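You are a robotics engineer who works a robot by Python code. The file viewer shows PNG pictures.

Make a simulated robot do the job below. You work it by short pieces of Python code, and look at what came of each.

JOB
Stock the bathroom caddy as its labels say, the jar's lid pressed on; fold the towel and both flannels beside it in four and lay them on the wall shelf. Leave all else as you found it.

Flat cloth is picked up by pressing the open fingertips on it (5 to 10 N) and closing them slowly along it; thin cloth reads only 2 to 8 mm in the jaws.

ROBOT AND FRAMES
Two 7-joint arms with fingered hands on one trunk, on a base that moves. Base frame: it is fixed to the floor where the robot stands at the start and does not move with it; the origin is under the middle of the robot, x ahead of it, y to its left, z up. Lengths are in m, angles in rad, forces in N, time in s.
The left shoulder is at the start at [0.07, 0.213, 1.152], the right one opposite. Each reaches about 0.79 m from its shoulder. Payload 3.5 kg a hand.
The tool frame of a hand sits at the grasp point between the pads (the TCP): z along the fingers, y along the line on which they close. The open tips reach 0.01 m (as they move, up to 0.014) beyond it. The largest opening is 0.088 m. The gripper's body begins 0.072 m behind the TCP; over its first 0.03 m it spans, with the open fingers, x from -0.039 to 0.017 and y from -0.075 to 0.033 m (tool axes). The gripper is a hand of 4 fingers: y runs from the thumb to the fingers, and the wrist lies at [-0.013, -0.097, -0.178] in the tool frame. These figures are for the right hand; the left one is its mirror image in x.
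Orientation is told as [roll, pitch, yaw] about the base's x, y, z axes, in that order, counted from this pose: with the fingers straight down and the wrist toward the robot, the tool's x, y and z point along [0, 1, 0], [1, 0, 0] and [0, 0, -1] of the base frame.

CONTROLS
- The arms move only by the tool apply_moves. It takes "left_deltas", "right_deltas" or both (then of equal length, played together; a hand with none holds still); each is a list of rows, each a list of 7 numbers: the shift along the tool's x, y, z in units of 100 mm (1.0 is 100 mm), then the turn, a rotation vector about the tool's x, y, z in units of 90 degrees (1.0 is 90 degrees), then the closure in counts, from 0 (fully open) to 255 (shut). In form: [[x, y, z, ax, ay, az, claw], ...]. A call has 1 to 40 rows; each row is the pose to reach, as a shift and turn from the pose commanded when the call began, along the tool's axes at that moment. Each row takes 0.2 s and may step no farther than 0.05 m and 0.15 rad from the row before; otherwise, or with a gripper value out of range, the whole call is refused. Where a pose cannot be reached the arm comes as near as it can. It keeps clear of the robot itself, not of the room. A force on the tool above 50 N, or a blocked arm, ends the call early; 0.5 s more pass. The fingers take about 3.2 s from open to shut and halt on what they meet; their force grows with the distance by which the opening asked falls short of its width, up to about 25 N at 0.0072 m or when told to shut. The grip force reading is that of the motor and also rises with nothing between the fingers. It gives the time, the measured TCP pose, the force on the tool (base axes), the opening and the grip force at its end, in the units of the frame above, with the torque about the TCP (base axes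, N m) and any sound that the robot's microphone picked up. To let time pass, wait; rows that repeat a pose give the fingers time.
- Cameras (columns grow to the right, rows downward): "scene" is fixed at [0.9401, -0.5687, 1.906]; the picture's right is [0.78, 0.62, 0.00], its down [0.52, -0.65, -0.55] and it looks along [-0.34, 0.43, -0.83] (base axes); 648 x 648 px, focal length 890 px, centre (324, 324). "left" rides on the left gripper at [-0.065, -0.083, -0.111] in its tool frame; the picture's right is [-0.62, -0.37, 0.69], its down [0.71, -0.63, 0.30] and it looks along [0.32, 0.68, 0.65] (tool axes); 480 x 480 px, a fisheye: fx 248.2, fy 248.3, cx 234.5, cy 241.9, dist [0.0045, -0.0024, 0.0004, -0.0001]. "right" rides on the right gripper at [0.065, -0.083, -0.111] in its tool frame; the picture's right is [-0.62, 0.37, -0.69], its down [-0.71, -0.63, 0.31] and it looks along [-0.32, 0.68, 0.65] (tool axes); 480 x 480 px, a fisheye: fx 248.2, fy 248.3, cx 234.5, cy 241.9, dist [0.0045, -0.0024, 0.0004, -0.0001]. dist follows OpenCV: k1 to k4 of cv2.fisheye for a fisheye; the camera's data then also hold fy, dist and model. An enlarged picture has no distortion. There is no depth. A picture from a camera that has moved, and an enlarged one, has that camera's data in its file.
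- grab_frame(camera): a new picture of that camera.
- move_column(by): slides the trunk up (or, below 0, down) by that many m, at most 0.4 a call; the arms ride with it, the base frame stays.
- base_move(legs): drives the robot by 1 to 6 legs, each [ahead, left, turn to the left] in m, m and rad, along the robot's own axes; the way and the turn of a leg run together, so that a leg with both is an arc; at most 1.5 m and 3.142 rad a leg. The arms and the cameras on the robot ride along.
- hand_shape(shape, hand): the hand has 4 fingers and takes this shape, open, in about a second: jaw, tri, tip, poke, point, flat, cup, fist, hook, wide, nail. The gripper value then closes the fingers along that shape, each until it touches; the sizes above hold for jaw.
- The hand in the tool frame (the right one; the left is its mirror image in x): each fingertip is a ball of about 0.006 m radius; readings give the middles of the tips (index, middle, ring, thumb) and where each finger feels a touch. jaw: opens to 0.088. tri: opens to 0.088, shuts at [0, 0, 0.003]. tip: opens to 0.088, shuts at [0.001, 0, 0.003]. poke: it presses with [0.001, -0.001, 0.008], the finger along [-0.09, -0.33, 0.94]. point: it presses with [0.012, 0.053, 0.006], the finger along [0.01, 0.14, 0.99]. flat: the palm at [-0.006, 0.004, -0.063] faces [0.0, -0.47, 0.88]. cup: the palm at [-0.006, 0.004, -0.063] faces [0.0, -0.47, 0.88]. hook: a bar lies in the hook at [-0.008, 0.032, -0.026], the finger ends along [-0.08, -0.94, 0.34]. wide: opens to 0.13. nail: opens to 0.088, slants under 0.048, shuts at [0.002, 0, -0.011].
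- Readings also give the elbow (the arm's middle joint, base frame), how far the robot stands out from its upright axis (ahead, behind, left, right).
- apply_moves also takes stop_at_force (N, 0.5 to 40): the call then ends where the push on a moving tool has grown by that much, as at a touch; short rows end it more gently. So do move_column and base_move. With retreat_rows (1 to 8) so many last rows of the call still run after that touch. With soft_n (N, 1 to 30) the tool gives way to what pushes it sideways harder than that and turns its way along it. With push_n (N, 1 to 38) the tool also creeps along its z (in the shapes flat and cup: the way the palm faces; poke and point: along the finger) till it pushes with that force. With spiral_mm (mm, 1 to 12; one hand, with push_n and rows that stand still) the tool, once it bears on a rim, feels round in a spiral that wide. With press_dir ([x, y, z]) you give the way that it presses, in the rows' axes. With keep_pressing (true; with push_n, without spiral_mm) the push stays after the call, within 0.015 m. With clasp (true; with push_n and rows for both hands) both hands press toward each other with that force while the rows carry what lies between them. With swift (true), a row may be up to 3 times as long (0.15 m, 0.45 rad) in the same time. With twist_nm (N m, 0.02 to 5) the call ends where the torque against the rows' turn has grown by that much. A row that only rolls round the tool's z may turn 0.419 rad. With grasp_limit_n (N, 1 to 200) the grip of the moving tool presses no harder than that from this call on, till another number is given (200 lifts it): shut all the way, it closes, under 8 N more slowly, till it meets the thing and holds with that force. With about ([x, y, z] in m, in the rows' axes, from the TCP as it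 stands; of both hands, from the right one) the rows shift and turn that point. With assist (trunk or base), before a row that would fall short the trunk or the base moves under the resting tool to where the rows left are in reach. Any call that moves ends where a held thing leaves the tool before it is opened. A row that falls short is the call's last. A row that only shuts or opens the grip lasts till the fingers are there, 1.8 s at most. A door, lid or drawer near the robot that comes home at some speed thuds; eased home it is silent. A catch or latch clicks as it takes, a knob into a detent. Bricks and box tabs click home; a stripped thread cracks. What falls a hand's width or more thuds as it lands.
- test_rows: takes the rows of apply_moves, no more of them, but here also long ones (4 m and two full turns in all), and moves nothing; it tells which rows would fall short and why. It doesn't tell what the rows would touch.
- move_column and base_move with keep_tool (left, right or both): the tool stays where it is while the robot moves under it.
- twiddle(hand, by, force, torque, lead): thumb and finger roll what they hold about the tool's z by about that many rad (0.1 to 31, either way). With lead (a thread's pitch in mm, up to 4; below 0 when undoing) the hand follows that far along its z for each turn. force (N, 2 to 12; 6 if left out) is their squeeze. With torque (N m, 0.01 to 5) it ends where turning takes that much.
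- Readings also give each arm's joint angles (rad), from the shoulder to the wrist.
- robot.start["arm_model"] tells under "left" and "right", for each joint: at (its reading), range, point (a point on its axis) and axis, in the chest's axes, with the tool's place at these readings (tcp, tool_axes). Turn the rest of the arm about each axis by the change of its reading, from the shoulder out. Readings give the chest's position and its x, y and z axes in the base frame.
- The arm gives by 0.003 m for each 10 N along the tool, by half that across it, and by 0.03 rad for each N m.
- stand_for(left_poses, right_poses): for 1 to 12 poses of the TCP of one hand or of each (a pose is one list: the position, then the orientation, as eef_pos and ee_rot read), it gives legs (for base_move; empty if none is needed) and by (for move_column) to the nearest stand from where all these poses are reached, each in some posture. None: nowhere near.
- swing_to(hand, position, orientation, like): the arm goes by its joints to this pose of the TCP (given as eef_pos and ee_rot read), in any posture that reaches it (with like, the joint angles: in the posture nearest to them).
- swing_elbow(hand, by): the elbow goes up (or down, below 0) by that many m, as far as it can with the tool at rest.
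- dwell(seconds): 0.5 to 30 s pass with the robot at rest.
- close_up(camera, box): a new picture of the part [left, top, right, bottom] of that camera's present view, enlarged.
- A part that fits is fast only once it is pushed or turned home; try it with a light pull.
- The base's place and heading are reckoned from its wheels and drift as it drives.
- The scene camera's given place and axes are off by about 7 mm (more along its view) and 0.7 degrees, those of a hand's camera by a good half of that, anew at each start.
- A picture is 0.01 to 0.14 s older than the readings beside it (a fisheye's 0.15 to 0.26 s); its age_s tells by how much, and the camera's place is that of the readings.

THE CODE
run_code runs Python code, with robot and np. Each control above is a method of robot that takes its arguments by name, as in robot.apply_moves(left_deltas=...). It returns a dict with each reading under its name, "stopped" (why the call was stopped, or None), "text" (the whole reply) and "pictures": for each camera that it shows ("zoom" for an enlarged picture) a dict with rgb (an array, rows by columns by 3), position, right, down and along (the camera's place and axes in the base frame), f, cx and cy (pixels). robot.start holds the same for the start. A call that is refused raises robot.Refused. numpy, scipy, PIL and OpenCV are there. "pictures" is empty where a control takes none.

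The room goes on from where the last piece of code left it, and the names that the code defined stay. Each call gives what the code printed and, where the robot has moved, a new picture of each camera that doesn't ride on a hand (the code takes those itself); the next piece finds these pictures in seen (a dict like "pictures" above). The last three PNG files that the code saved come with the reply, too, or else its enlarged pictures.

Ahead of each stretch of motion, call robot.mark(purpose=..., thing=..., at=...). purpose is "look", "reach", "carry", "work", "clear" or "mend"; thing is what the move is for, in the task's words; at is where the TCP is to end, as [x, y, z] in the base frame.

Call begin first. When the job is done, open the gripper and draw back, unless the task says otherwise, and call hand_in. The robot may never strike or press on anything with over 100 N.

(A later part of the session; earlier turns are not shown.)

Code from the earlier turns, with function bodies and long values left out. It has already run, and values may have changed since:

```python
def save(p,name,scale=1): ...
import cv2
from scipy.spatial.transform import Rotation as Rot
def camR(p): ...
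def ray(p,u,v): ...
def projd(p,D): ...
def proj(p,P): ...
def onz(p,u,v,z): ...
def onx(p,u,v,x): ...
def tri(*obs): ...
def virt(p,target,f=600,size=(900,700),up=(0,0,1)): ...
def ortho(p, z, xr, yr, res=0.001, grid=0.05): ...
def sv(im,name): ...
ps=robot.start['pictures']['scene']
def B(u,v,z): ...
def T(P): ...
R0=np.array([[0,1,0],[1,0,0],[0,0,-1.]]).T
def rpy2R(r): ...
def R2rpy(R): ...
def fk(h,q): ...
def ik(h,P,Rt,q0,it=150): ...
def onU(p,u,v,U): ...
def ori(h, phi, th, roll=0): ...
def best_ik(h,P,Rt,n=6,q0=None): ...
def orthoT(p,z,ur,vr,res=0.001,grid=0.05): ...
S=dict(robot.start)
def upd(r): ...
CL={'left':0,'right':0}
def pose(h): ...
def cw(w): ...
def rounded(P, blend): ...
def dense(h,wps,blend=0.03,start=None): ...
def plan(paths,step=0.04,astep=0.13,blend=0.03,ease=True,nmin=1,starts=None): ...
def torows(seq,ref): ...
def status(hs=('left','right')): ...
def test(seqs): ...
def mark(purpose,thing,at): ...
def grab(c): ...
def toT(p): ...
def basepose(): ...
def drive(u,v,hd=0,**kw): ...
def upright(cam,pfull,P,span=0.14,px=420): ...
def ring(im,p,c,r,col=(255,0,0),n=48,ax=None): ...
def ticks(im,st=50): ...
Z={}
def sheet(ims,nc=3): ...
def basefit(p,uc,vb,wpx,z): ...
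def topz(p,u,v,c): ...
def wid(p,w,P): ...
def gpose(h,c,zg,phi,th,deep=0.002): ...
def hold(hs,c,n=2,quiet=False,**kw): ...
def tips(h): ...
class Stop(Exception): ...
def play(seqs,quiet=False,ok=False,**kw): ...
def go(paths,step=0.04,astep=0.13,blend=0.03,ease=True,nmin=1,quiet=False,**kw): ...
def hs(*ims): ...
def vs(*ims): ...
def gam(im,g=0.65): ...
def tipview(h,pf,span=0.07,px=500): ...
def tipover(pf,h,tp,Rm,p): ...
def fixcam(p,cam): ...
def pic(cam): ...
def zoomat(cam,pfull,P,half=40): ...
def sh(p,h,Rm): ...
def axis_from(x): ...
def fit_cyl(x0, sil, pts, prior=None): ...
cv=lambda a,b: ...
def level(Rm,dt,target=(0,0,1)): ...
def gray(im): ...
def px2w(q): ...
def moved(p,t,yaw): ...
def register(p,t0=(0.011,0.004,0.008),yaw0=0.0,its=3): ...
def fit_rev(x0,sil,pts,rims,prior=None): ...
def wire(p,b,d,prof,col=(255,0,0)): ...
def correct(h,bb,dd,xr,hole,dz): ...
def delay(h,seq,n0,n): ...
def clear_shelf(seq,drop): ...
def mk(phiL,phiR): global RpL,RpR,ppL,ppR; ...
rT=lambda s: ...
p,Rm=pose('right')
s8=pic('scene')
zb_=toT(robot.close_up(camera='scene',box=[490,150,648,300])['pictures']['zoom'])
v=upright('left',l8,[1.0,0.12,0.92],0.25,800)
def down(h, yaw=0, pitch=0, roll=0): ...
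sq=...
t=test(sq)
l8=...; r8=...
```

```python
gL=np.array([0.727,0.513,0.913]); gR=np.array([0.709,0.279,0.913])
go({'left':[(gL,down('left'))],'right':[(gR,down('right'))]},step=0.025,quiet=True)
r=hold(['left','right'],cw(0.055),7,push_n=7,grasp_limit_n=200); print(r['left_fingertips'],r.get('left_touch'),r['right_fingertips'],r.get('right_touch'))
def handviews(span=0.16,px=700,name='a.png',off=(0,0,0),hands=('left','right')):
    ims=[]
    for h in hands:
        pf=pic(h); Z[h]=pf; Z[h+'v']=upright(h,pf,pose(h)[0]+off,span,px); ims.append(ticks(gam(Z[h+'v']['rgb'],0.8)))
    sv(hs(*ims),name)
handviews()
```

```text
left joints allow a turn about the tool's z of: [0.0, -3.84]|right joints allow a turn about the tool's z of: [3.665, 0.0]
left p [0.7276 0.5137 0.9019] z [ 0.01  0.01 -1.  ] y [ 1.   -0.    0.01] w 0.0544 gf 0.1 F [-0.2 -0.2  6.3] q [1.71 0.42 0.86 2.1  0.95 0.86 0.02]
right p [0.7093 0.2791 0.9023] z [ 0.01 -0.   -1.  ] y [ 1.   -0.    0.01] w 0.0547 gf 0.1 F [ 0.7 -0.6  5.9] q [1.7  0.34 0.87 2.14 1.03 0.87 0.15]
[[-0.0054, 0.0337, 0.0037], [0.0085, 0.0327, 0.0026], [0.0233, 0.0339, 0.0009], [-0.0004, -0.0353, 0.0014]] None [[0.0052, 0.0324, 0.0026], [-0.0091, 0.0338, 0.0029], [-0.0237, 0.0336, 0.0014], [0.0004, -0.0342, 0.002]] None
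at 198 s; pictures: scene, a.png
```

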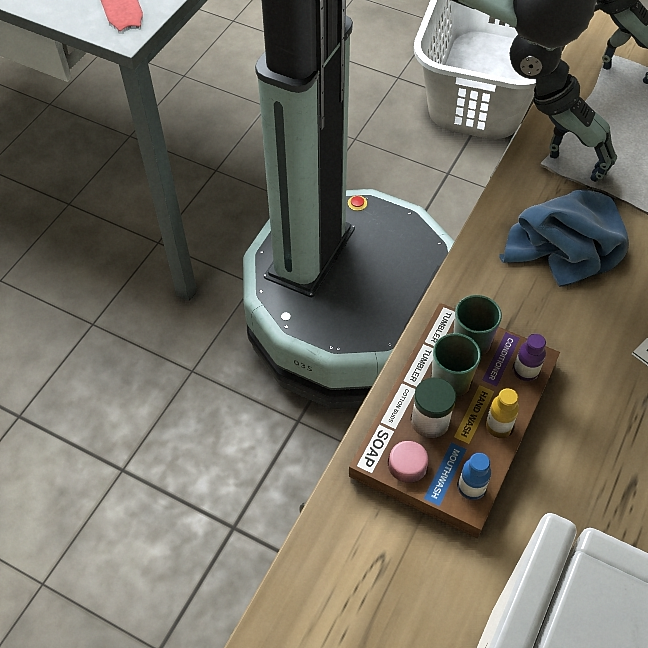

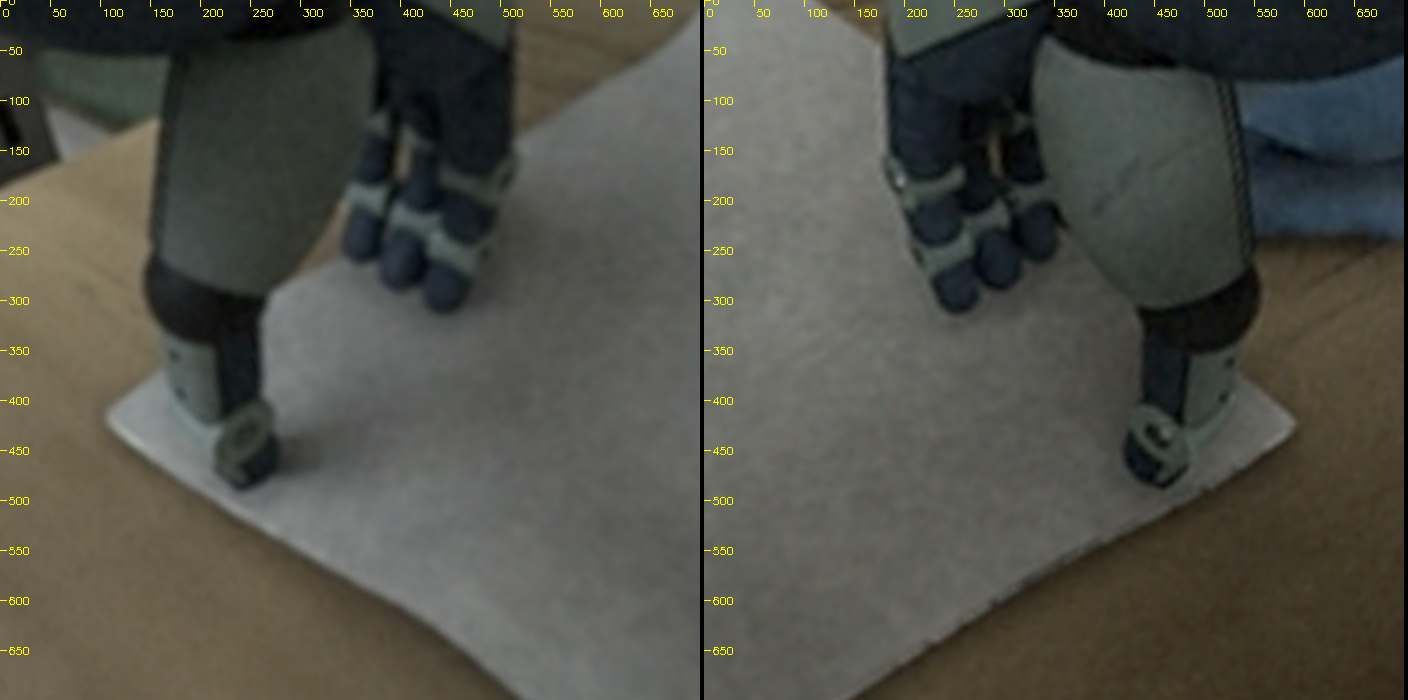

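```python
def pinch(hands,push=7,n=12,extra=4,**kw):
    a={}
    for h in hands:
        cs=list(np.linspace(CL[h],255,n+1)[1:])+[255]*extra
        a[h+'_deltas']=[[0,0,0,0,0,0,int(round(c))] for c in cs]
    if push: kw['push_n']=push
    r=upd(robot.apply_moves(**a,**kw))
    for h in hands: CL[h]=255; print(h,r[h+'_fingertips'],r.get(h+'_touch'))
    print(r['stopped']); status(hands); return r
r=pinch(['left','right'])
handviews()
```

```text
left [[-0.0036, 0.0104, 0.003], [0.0084, 0.0067, 0.0005], [0.0235, 0.0049, 0.0011], [-0.0008, -0.0022, -0.0007]] None
right [[0.0052, 0.009, 0.0033], [-0.0096, 0.0084, 0.0017], [-0.0233, 0.0033, 0.0008], [0.0009, -0.0032, -0.0005]] None
None
left p [0.7278 0.5115 0.9016] z [ 0.01  0.   -1.  ] y [1.   0.   0.01] w 0.007 gf 25.5 F [-0.1 -1.7  8.7] q [1.71 0.41 0.86 2.1  0.94 0.86 0.02]
right p [0.7095 0.2794 0.9021] z [ 0.01 -0.   -1.  ] y [ 1.   -0.    0.01] w 0.0054 gf 25.3 F [1.3 0.2 6.8] q [1.7  0.34 0.87 2.14 1.03 0.88 0.16]
at 205 s; pictures: scene, a.png
```

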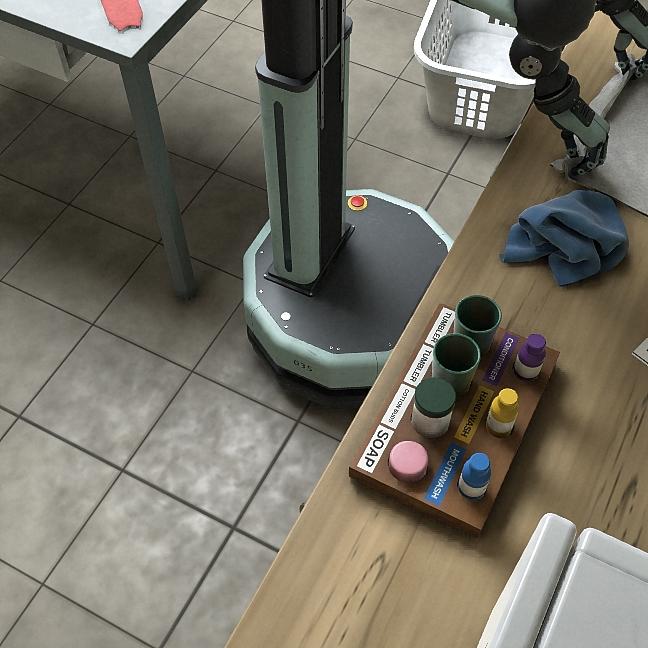

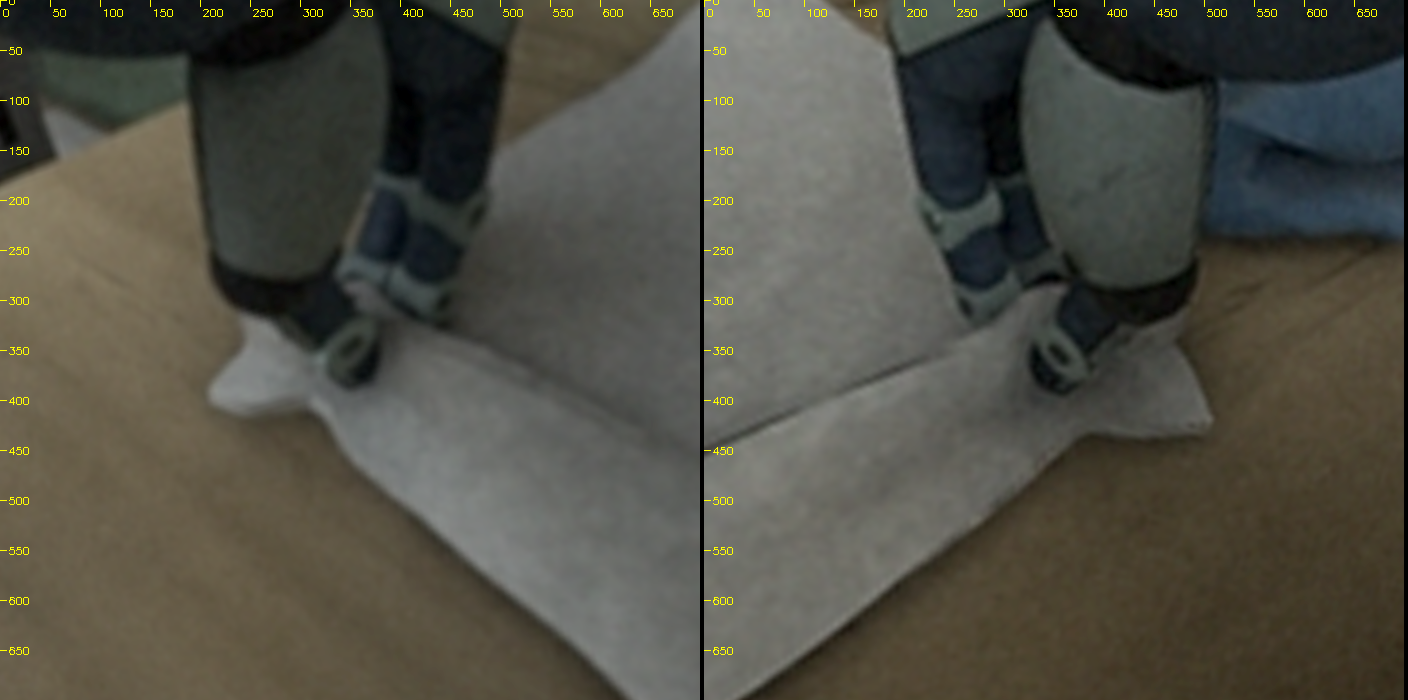

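```python
mark('work','towel',(0.64,0.40,0.93))
pL,_=pose('left'); pR,_=pose('right'); dT=np.array([0.997,-0.07,0])
sq=plan({'left':[(pL+[0,0,0.018]-dT*0.015,down('left')),(pL+[0,0.002,0.035]-dT*0.085,)],'right':[(pR+[0,0,0.018]-dT*0.015,down('right')),(pR+[0,-0.002,0.035]-dT*0.085,)]},step=0.015); t=test(sq)
if 'every row' in t['text']:
    play(sq); handviews(0.2)
    sv(hs(gam(ortho(Z['left'],0.895,(0.55,1.2),(0.15,0.7),0.0008)),gam(ortho(Z['right'],0.895,(0.55,1.2),(0.1,0.65),0.0008))),'b.png')
```

```text
9 rows: every row is in reach
left fingertips at the last pose, as now bent (base frame): [[0.546, 0.632, 0.93], [0.54, 0.642, 0.932], [0.535, 0.656, 0.932], [0.533, 0.631, 0.933]]
right fingertips at the last pose, as now bent (base frame): [[0.569, 0.401, 0.931], [0.571, 0.387, 0.932], [0.569, 0.372, 0.934], [0.557, 0.394, 0.935]]
left joints allow a turn about the tool's z of: [0.0, -3.316]|right joints allow a turn about the tool's z of: [0.873, 0.0]
left p [0.6437 0.52   0.9337] z [-0.01  0.   -1.  ] y [ 1.   -0.01 -0.01] w 0.0064 gf 24.9 F [ 0.1 -3.7  0.1] q [1.9  0.07 0.68 2.47 1.2  0.89 0.8 ]
right p [0.6251 0.2837 0.9349] z [-0.    0.01 -1.  ] y [ 1. -0. -0.] w 0.0051 gf 25.4 F [0.9 3.3 0.2] q [ 1.91 -0.17  0.69  2.48  1.27  0.84  1.08]
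at 207 s; pictures: scene, a.png, b.png
```

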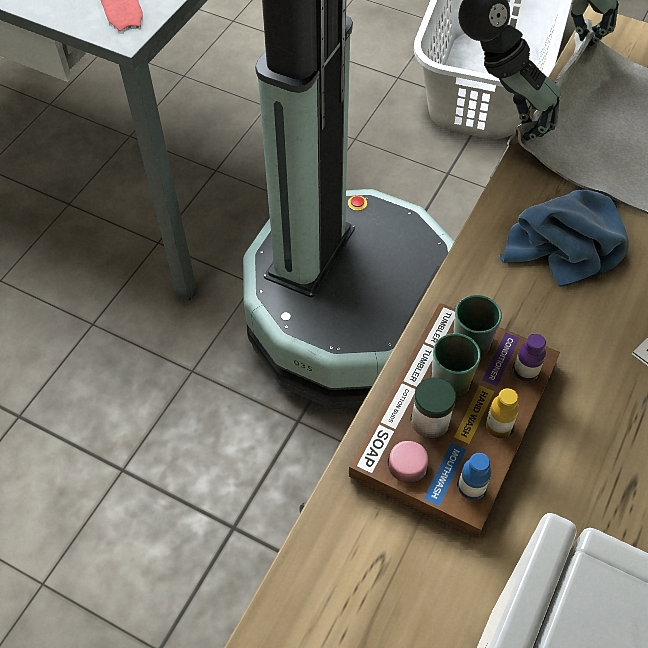

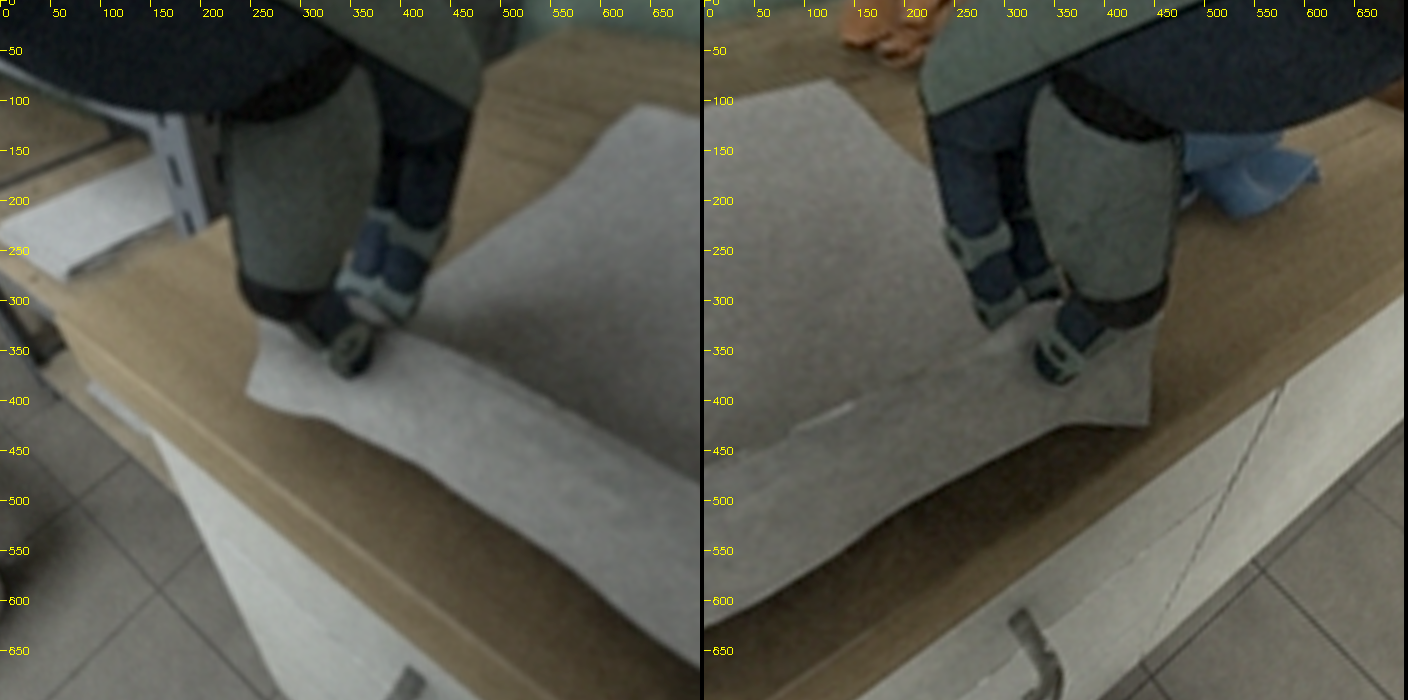

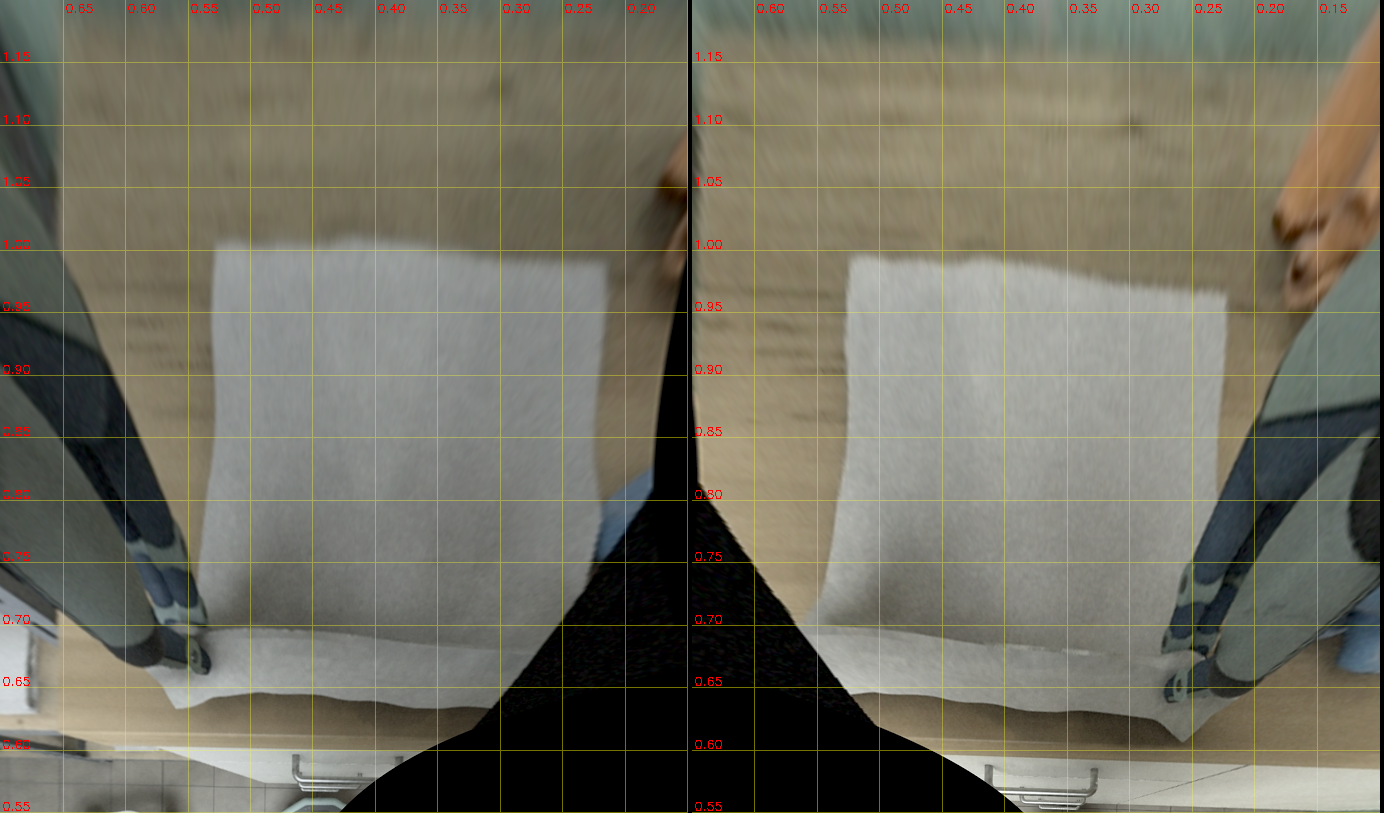

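```python
pL,_=pose('left'); pR,_=pose('right')
eL=np.array([0.918,0.494,0.932]); eR=np.array([0.898,0.261,0.932])
def arc(p0,p1,hmax,n=8,Rm=None,skew=0):
    out=[]
    for t in np.linspace(0,1,n+1)[1:]:
        s=0.5*(t+(1-np.cos(np.pi*t))/2); q=p0+(p1-p0)*s; q[2]+=hmax*np.sin(np.pi*t); out.append((q,Rm))
    return out
sq=plan({'left':arc(pL-[0,0.0015,0],eL,0.082,Rm=down('left')),'right':arc(pR+[0,0.0015,0],eR,0.082,Rm=down('right'))},step=0.02); t=test(sq)
if 'every row' in t['text']:
    mark('work','towel',(eL+eR)/2); play(sq); handviews(0.22)
    sv(hs(gam(ortho(Z['left'],0.90,(0.7,1.1),(0.2,0.65),0.0007)),gam(ortho(Z['right'],0.90,(0.7,1.1),(0.1,0.55),0.0007))),'b.png')
```

```text
19 rows: every row is in reach
left fingertips at the last pose, as now bent (base frame): [[0.82, 0.66, 0.929], [0.814, 0.67, 0.931], [0.809, 0.683, 0.931], [0.807, 0.658, 0.932]]
right fingertips at the last pose, as now bent (base frame): [[0.842, 0.431, 0.927], [0.843, 0.417, 0.929], [0.842, 0.402, 0.93], [0.83, 0.424, 0.931]]
left joints allow a turn about the tool's z of: [1.571, -0.873]|right joints allow a turn about the tool's z of: [1.047, -1.745]
left p [0.9169 0.4976 0.9326] z [ 0.    0.01 -1.  ] y [1. 0. 0.] w 0.0064 gf 24.9 F [ 0.  -0.8  0. ] q [ 1.77  0.21  0.77  1.35  0.63  0.27 -0.36]
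right p [0.8982 0.2615 0.9307] z [-0. -0. -1.] y [ 1.    0.01 -0.  ] w 0.0051 gf 24.5 F [ 0.2  0.7 -0.1] q [ 1.82  0.26  0.71  1.46  0.58  0.29 -0.36]
at 212 s; pictures: scene, a.png, b.png
```

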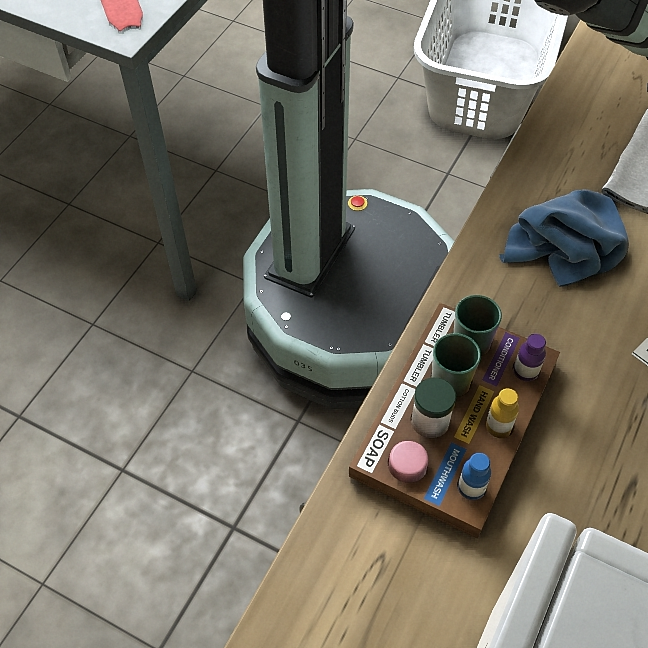

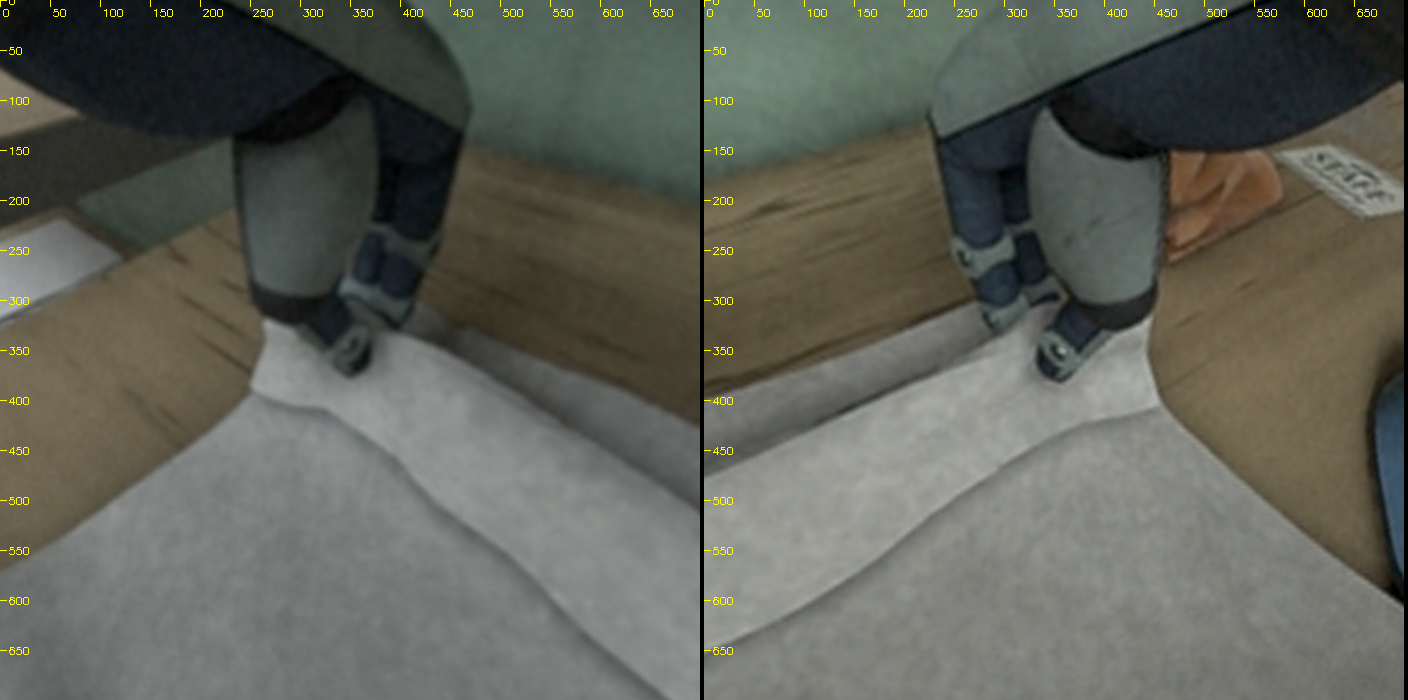

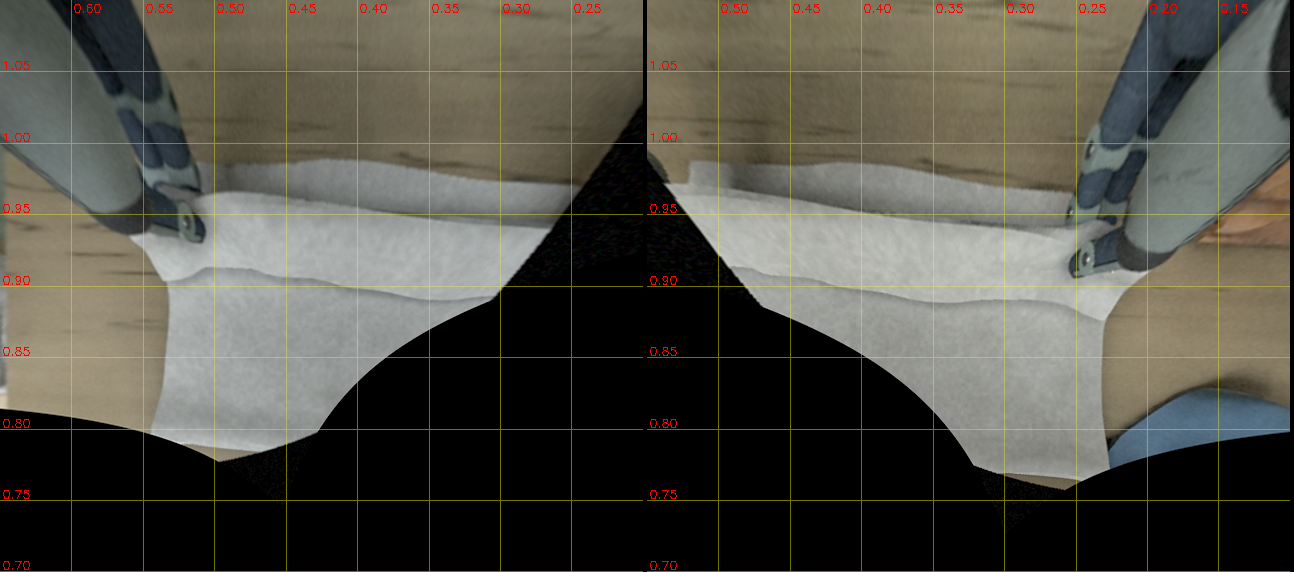

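```python
pL,_=pose('left'); pR,_=pose('right')
mark('clear','towel',(0.93,0.38,0.935))
go({'left':[(pL+dT*0.025+[0,0,0.002],down('left'),cw(0.05))],'right':[(pR+dT*0.025+[0,0,0.002],down('right'),cw(0.05))]},nmin=9,ease=False)
handviews(0.22)
```

```text
left joints allow a turn about the tool's z of: [1.222, -0.698]|right joints allow a turn about the tool's z of: [0.873, -1.396]
left p [0.942  0.496  0.9338] z [-0.  0. -1.] y [ 1.    0.01 -0.  ] w 0.0445 gf 0.0 F [ 0.4 -0.3  0.1] q [ 1.74  0.16  0.76  1.19  0.62  0.17 -0.41]
right p [0.9228 0.2595 0.9322] z [-0.01 -0.   -1.  ] y [ 1. -0. -0.] w 0.0454 gf 0.1 F [ 0.3 -0.3 -0.2] q [ 1.79  0.22  0.71  1.32  0.56  0.21 -0.39]
at 214 s; pictures: scene, a.png
```

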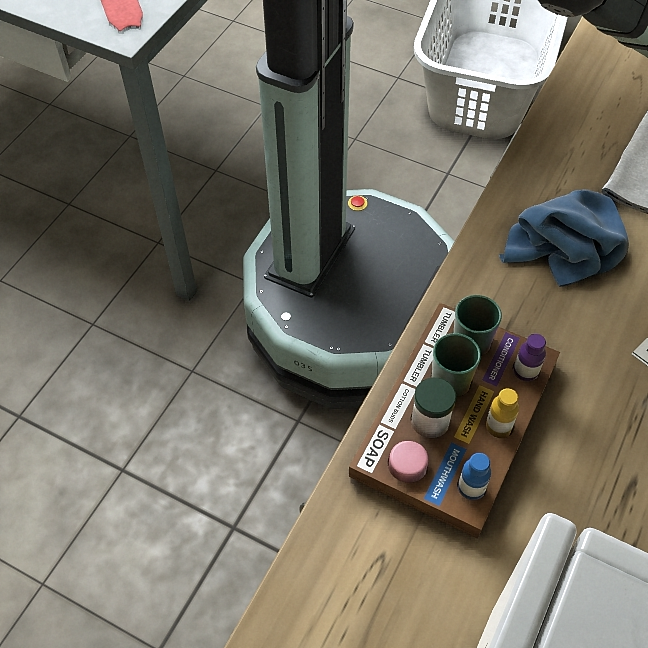

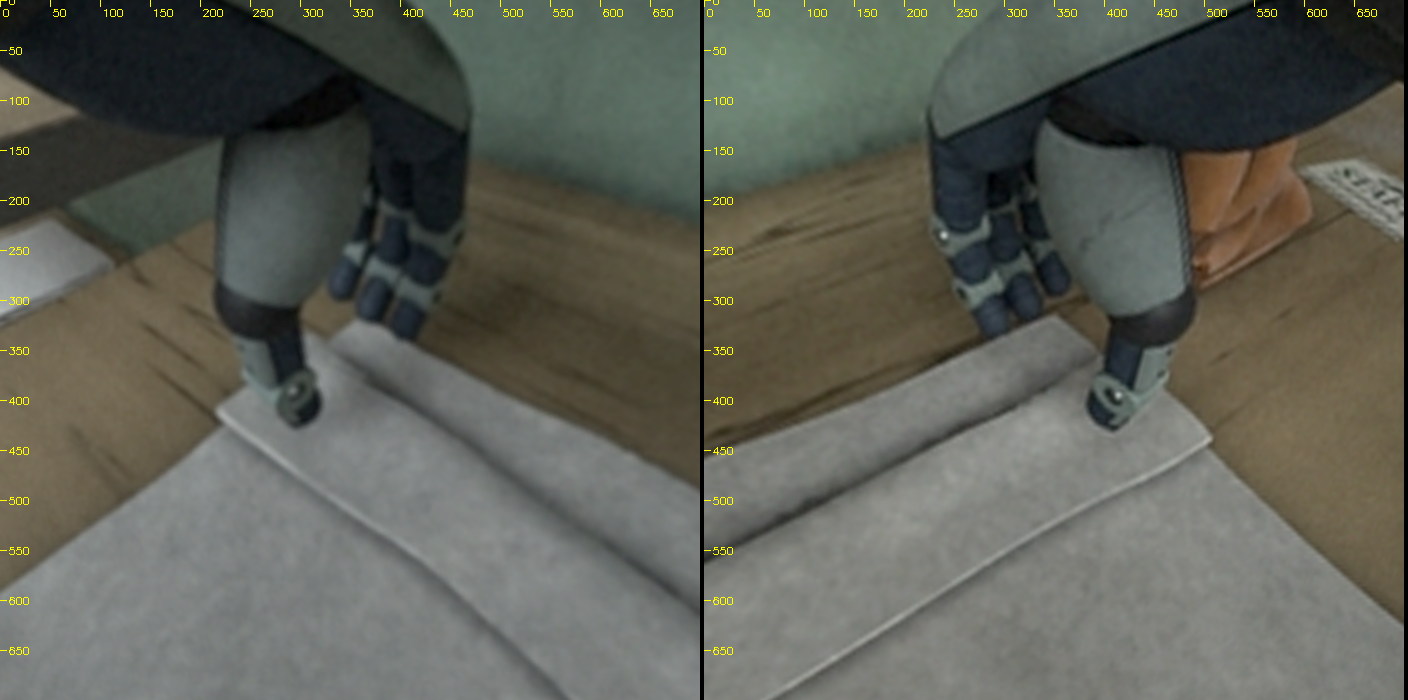

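```python
pL,_=pose('left'); pR,_=pose('right')
go({'left':[(pL+[-0.02,0,0.03],down('left'))],'right':[(pR+[-0.02,0,0.03],down('right'))]},step=0.015)
handviews(0.22,off=(0,0,-0.04))
sv(hs(gam(ortho(Z['left'],0.91,(0.7,1.1),(0.2,0.65),0.0007)),gam(ortho(Z['right'],0.91,(0.7,1.1),(0.1,0.55),0.0007))),'b.png')
```

```text
left joints allow a turn about the tool's z of: [1.571, -0.873]|right joints allow a turn about the tool's z of: [1.047, -1.745]
left p [0.9217 0.4968 0.9641] z [-0.   -0.01 -1.  ] y [ 1. -0. -0.] w 0.0506 gf 0.1 F [ 0.6 -0.2  0.1] q [ 1.84  0.22  0.78  1.37  0.66  0.21 -0.36]
right p [0.9022 0.2592 0.9626] z [ 0. -0. -1.] y [ 1. -0.  0.] w 0.0477 gf 0.0 F [ 0.2 -0.2  0. ] q [ 1.88  0.28  0.75  1.49  0.63  0.26 -0.36]
at 215 s; pictures: scene, a.png, b.png
```

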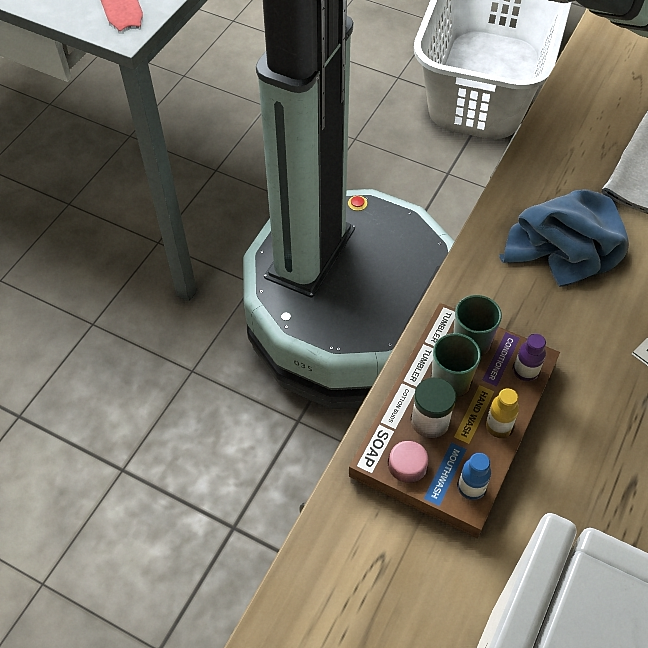

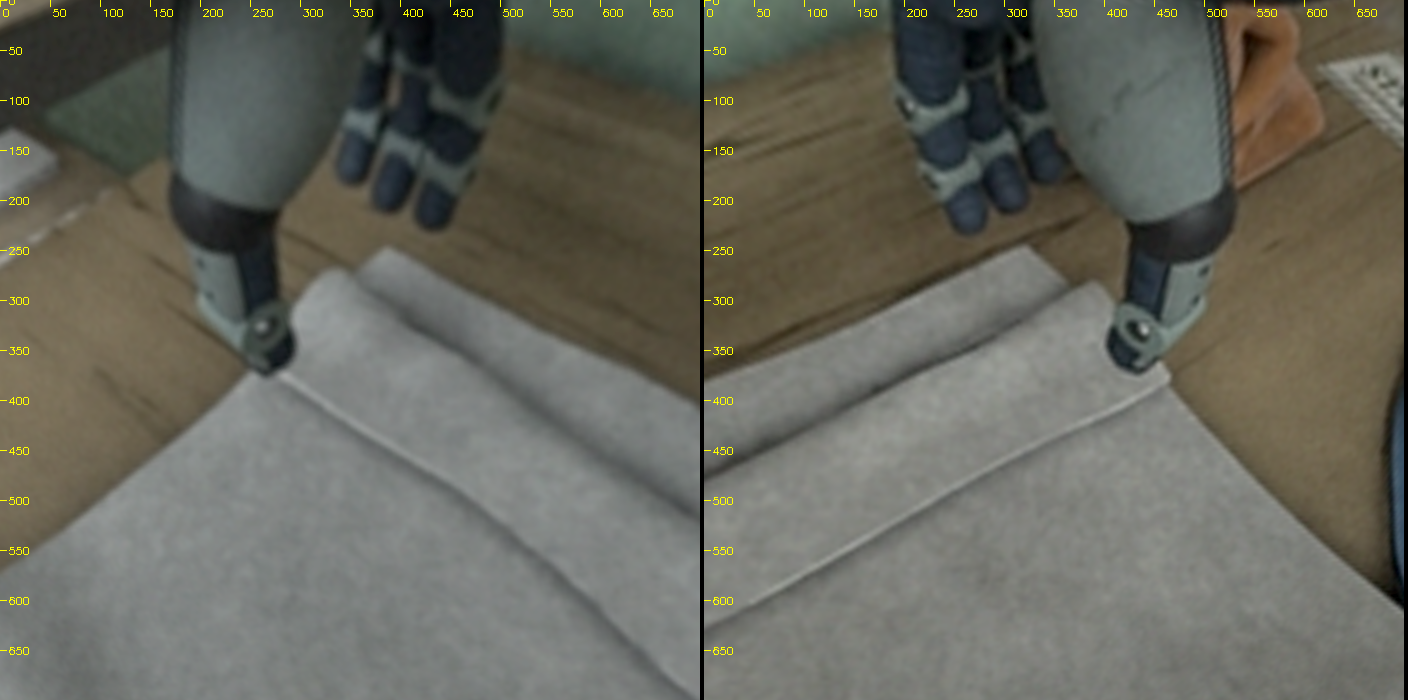

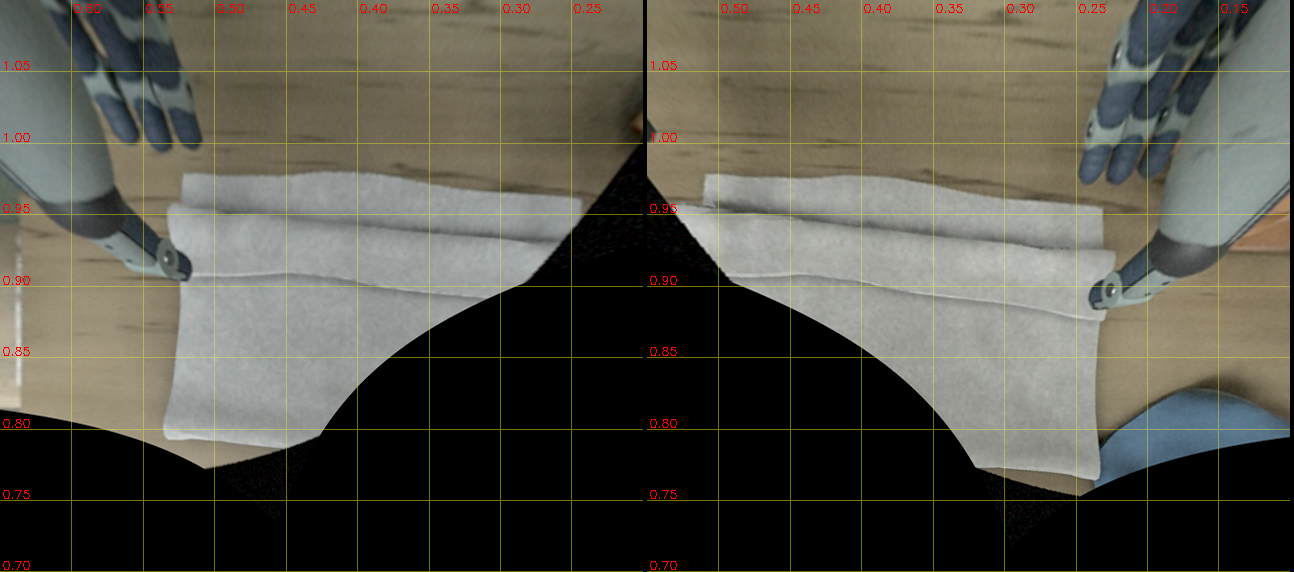

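```python
def thumb_off(h): return np.array(S[h+'_fingertips'][3])
Rh=down('left',yaw=-4,pitch=15); th_off=np.array([0,-0.041,0.002])
tL=np.array([0.893,0.487,0.925]); tR=np.array([0.868,0.275,0.925])
mark('mend','towel hem',(0.93,0.38,0.93))
go({'left':[(tL-Rh@th_off,Rh,cw(0.07))],'right':[(tR-Rh@th_off,Rh,cw(0.07))]},step=0.02,quiet=True)
r=go({'left':[(tL-Rh@th_off-[0,0,0.022],)],'right':[(tR-Rh@th_off-[0,0,0.022],)]},step=0.003,stop_at_force=1.5)
print(tips('left')[[0,3]],tips('right')[[0,3]])
handviews(0.14,off=(-0.025,0,-0.015))
```

```text
left joints allow a turn about the tool's z of: [1.92, -1.222]|right joints allow a turn about the tool's z of: [1.222, -2.269]
STOPPED stopped in row 10 (right hand): the force on the tool changed by as much as was asked; the commanded pose now lies on the row's line, as far along as the tool got
left joints allow a turn about the tool's z of: [1.745, -1.222]|right joints allow a turn about the tool's z of: [1.222, -2.269]|stopped in row 10 (right hand): the force on the tool changed by as much as was asked; the commanded pose now lies on the row's line, as far along as the tool got
left p [0.9322 0.4837 0.9167] z [ 0.25 -0.02 -0.97] y [ 0.96 -0.07  0.26] w 0.0682 gf 0.0 F [0.9 0.8 1.3] q [ 1.72  0.2   0.67  1.42  0.37  0.59 -0.44]
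right p [0.9067 0.2727 0.9167] z [ 0.25 -0.02 -0.97] y [ 0.96 -0.06  0.25] w 0.0694 gf 0.2 F [-0.1 -0.3  0. ] q [ 1.74  0.21  0.69  1.52  0.54  0.69 -0.24]
[[0.9728 0.4748 0.924 ]
 [0.893  0.4861 0.904 ]] [[0.9473 0.2751 0.9248]
 [0.8663 0.2754 0.904 ]]
at 220 s; pictures: scene, a.png
```

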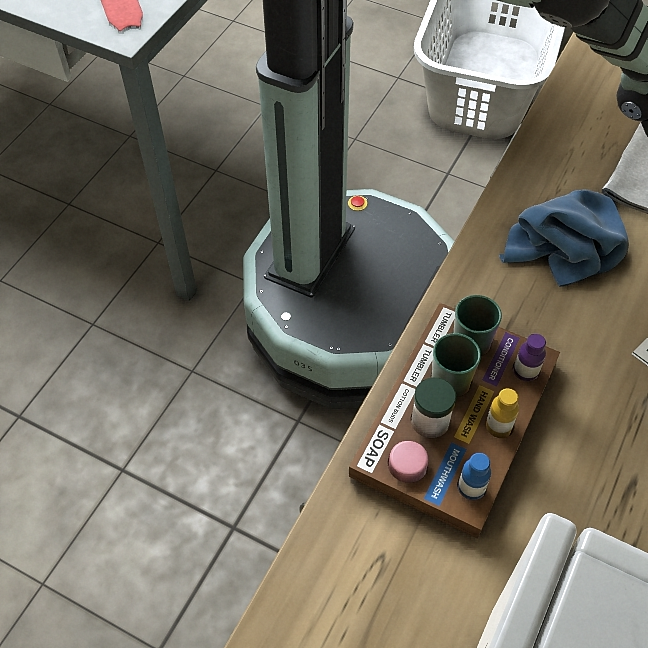

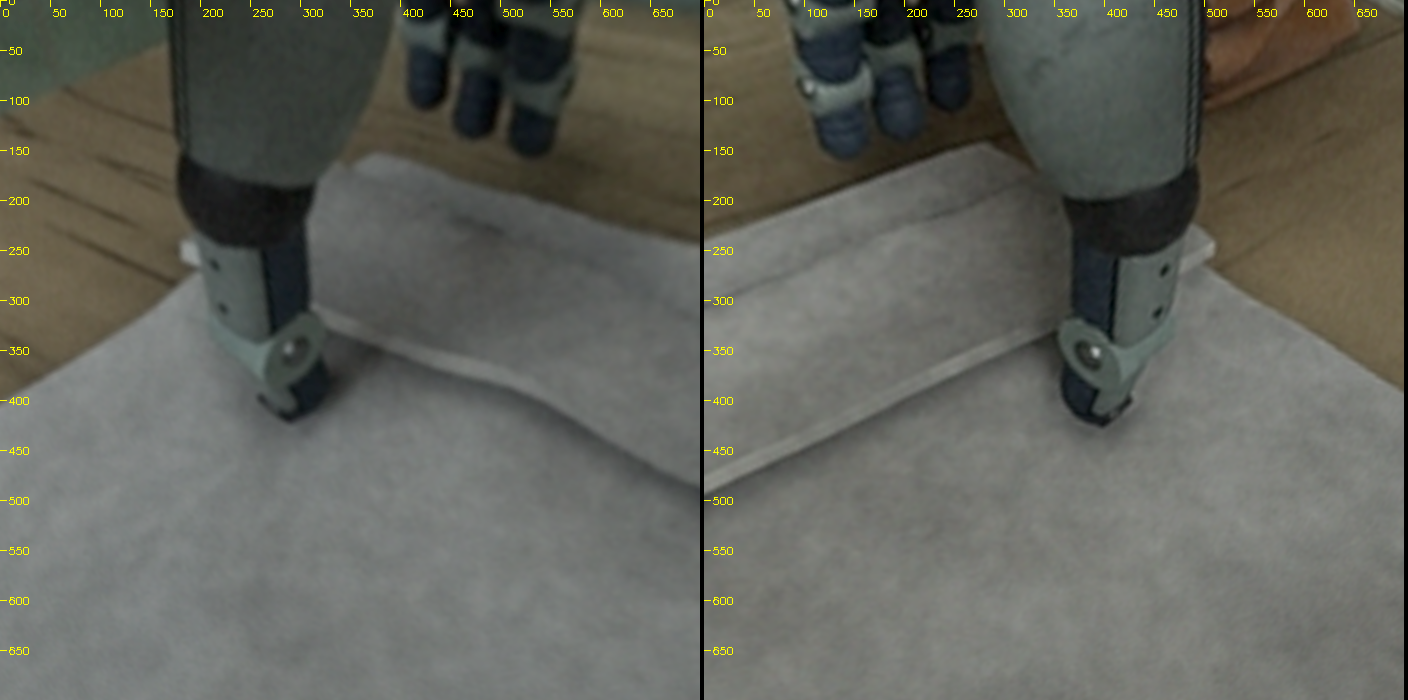

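```python
pL,_=pose('left'); pR,_=pose('right')
sw=[(0.008,0.001),(0.019,0.002),(0.027,0.011),(0.037,0.023),(0.053,0.029),(0.07,0.027),(0.088,0.022)]
sq=plan({h:[(p_+dT*a+[0,0,b],Rh) for a,b in sw] for h,p_ in (('left',pL),('right',pR))},step=0.008,blend=0.005); t=test(sq)
if 'every row' in t['text']:
    play(sq); handviews(0.25,off=(-0.06,0,-0.03))
```

```text
15 rows: every row is in reach
left fingertips at the last pose, as now bent (base frame): [[0.954, 0.658, 0.947], [0.953, 0.674, 0.946], [0.951, 0.687, 0.95], [0.874, 0.654, 0.926]]
right fingertips at the last pose, as now bent (base frame): [[0.968, 0.456, 0.947], [0.969, 0.442, 0.947], [0.97, 0.428, 0.949], [0.888, 0.442, 0.926]]
left joints allow a turn about the tool's z of: [0.873, -0.524]|right joints allow a turn about the tool's z of: [0.698, -1.222]
left p [1.0205 0.4778 0.9384] z [ 0.26 -0.02 -0.97] y [ 0.96 -0.07  0.26] w 0.0707 gf 0.0 F [ 1.2 -0.1 -0.2] q [ 1.61  0.05  0.67  0.88  0.35  0.23 -0.52]
right p [0.9955 0.2663 0.9389] z [ 0.26 -0.01 -0.97] y [ 0.96 -0.07  0.26] w 0.0691 gf 0.1 F [ 0.3 -0.2 -0.5] q [ 1.68  0.11  0.67  1.08  0.45  0.38 -0.37]
at 223 s; pictures: scene, a.png
```

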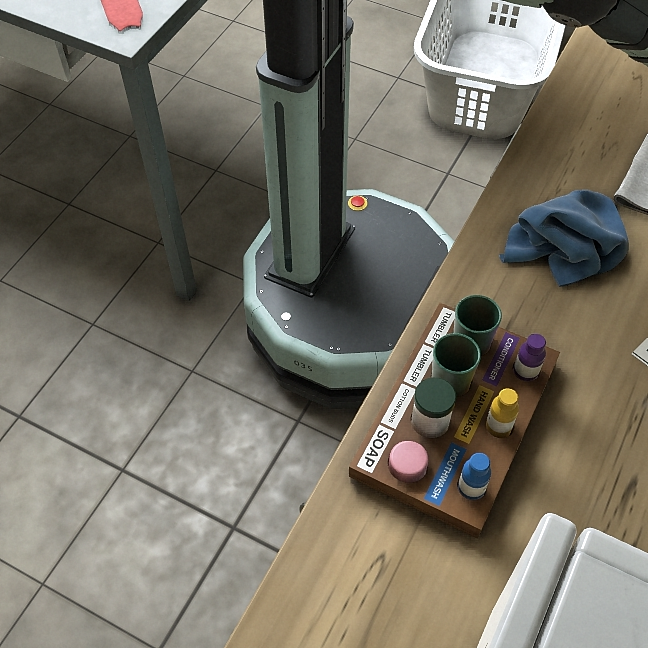

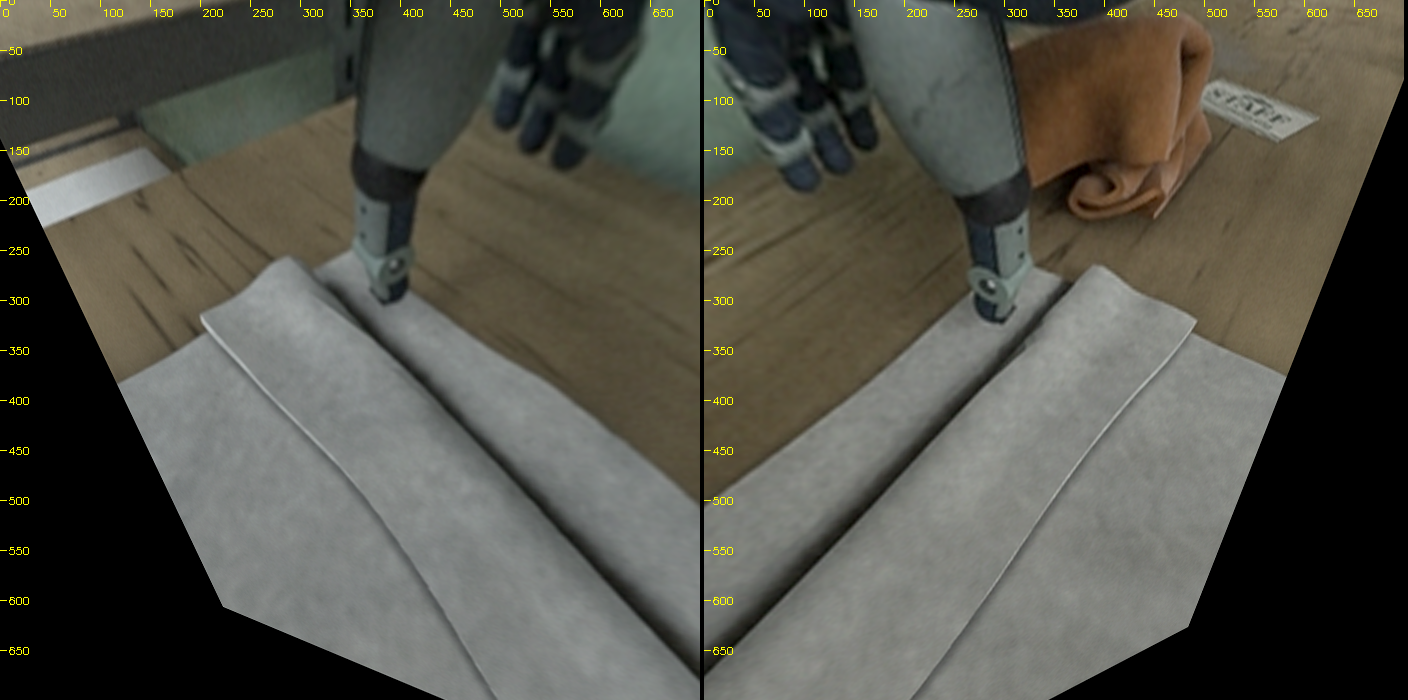

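```python
sv(hs(gam(ortho(Z['left'],0.91,(0.78,1.1),(0.25,0.62),0.0005,0.02)),gam(ortho(Z['right'],0.91,(0.78,1.1),(0.15,0.52),0.0005,0.02))),'b.png')
s8=pic('scene'); z=toT(robot.close_up(camera='scene',box=[580,130,648,230])['pictures']['zoom']); sv(gam(z['rgb']),'a.png')
```

```text
at 223 s; pictures: b.png, a.png
```

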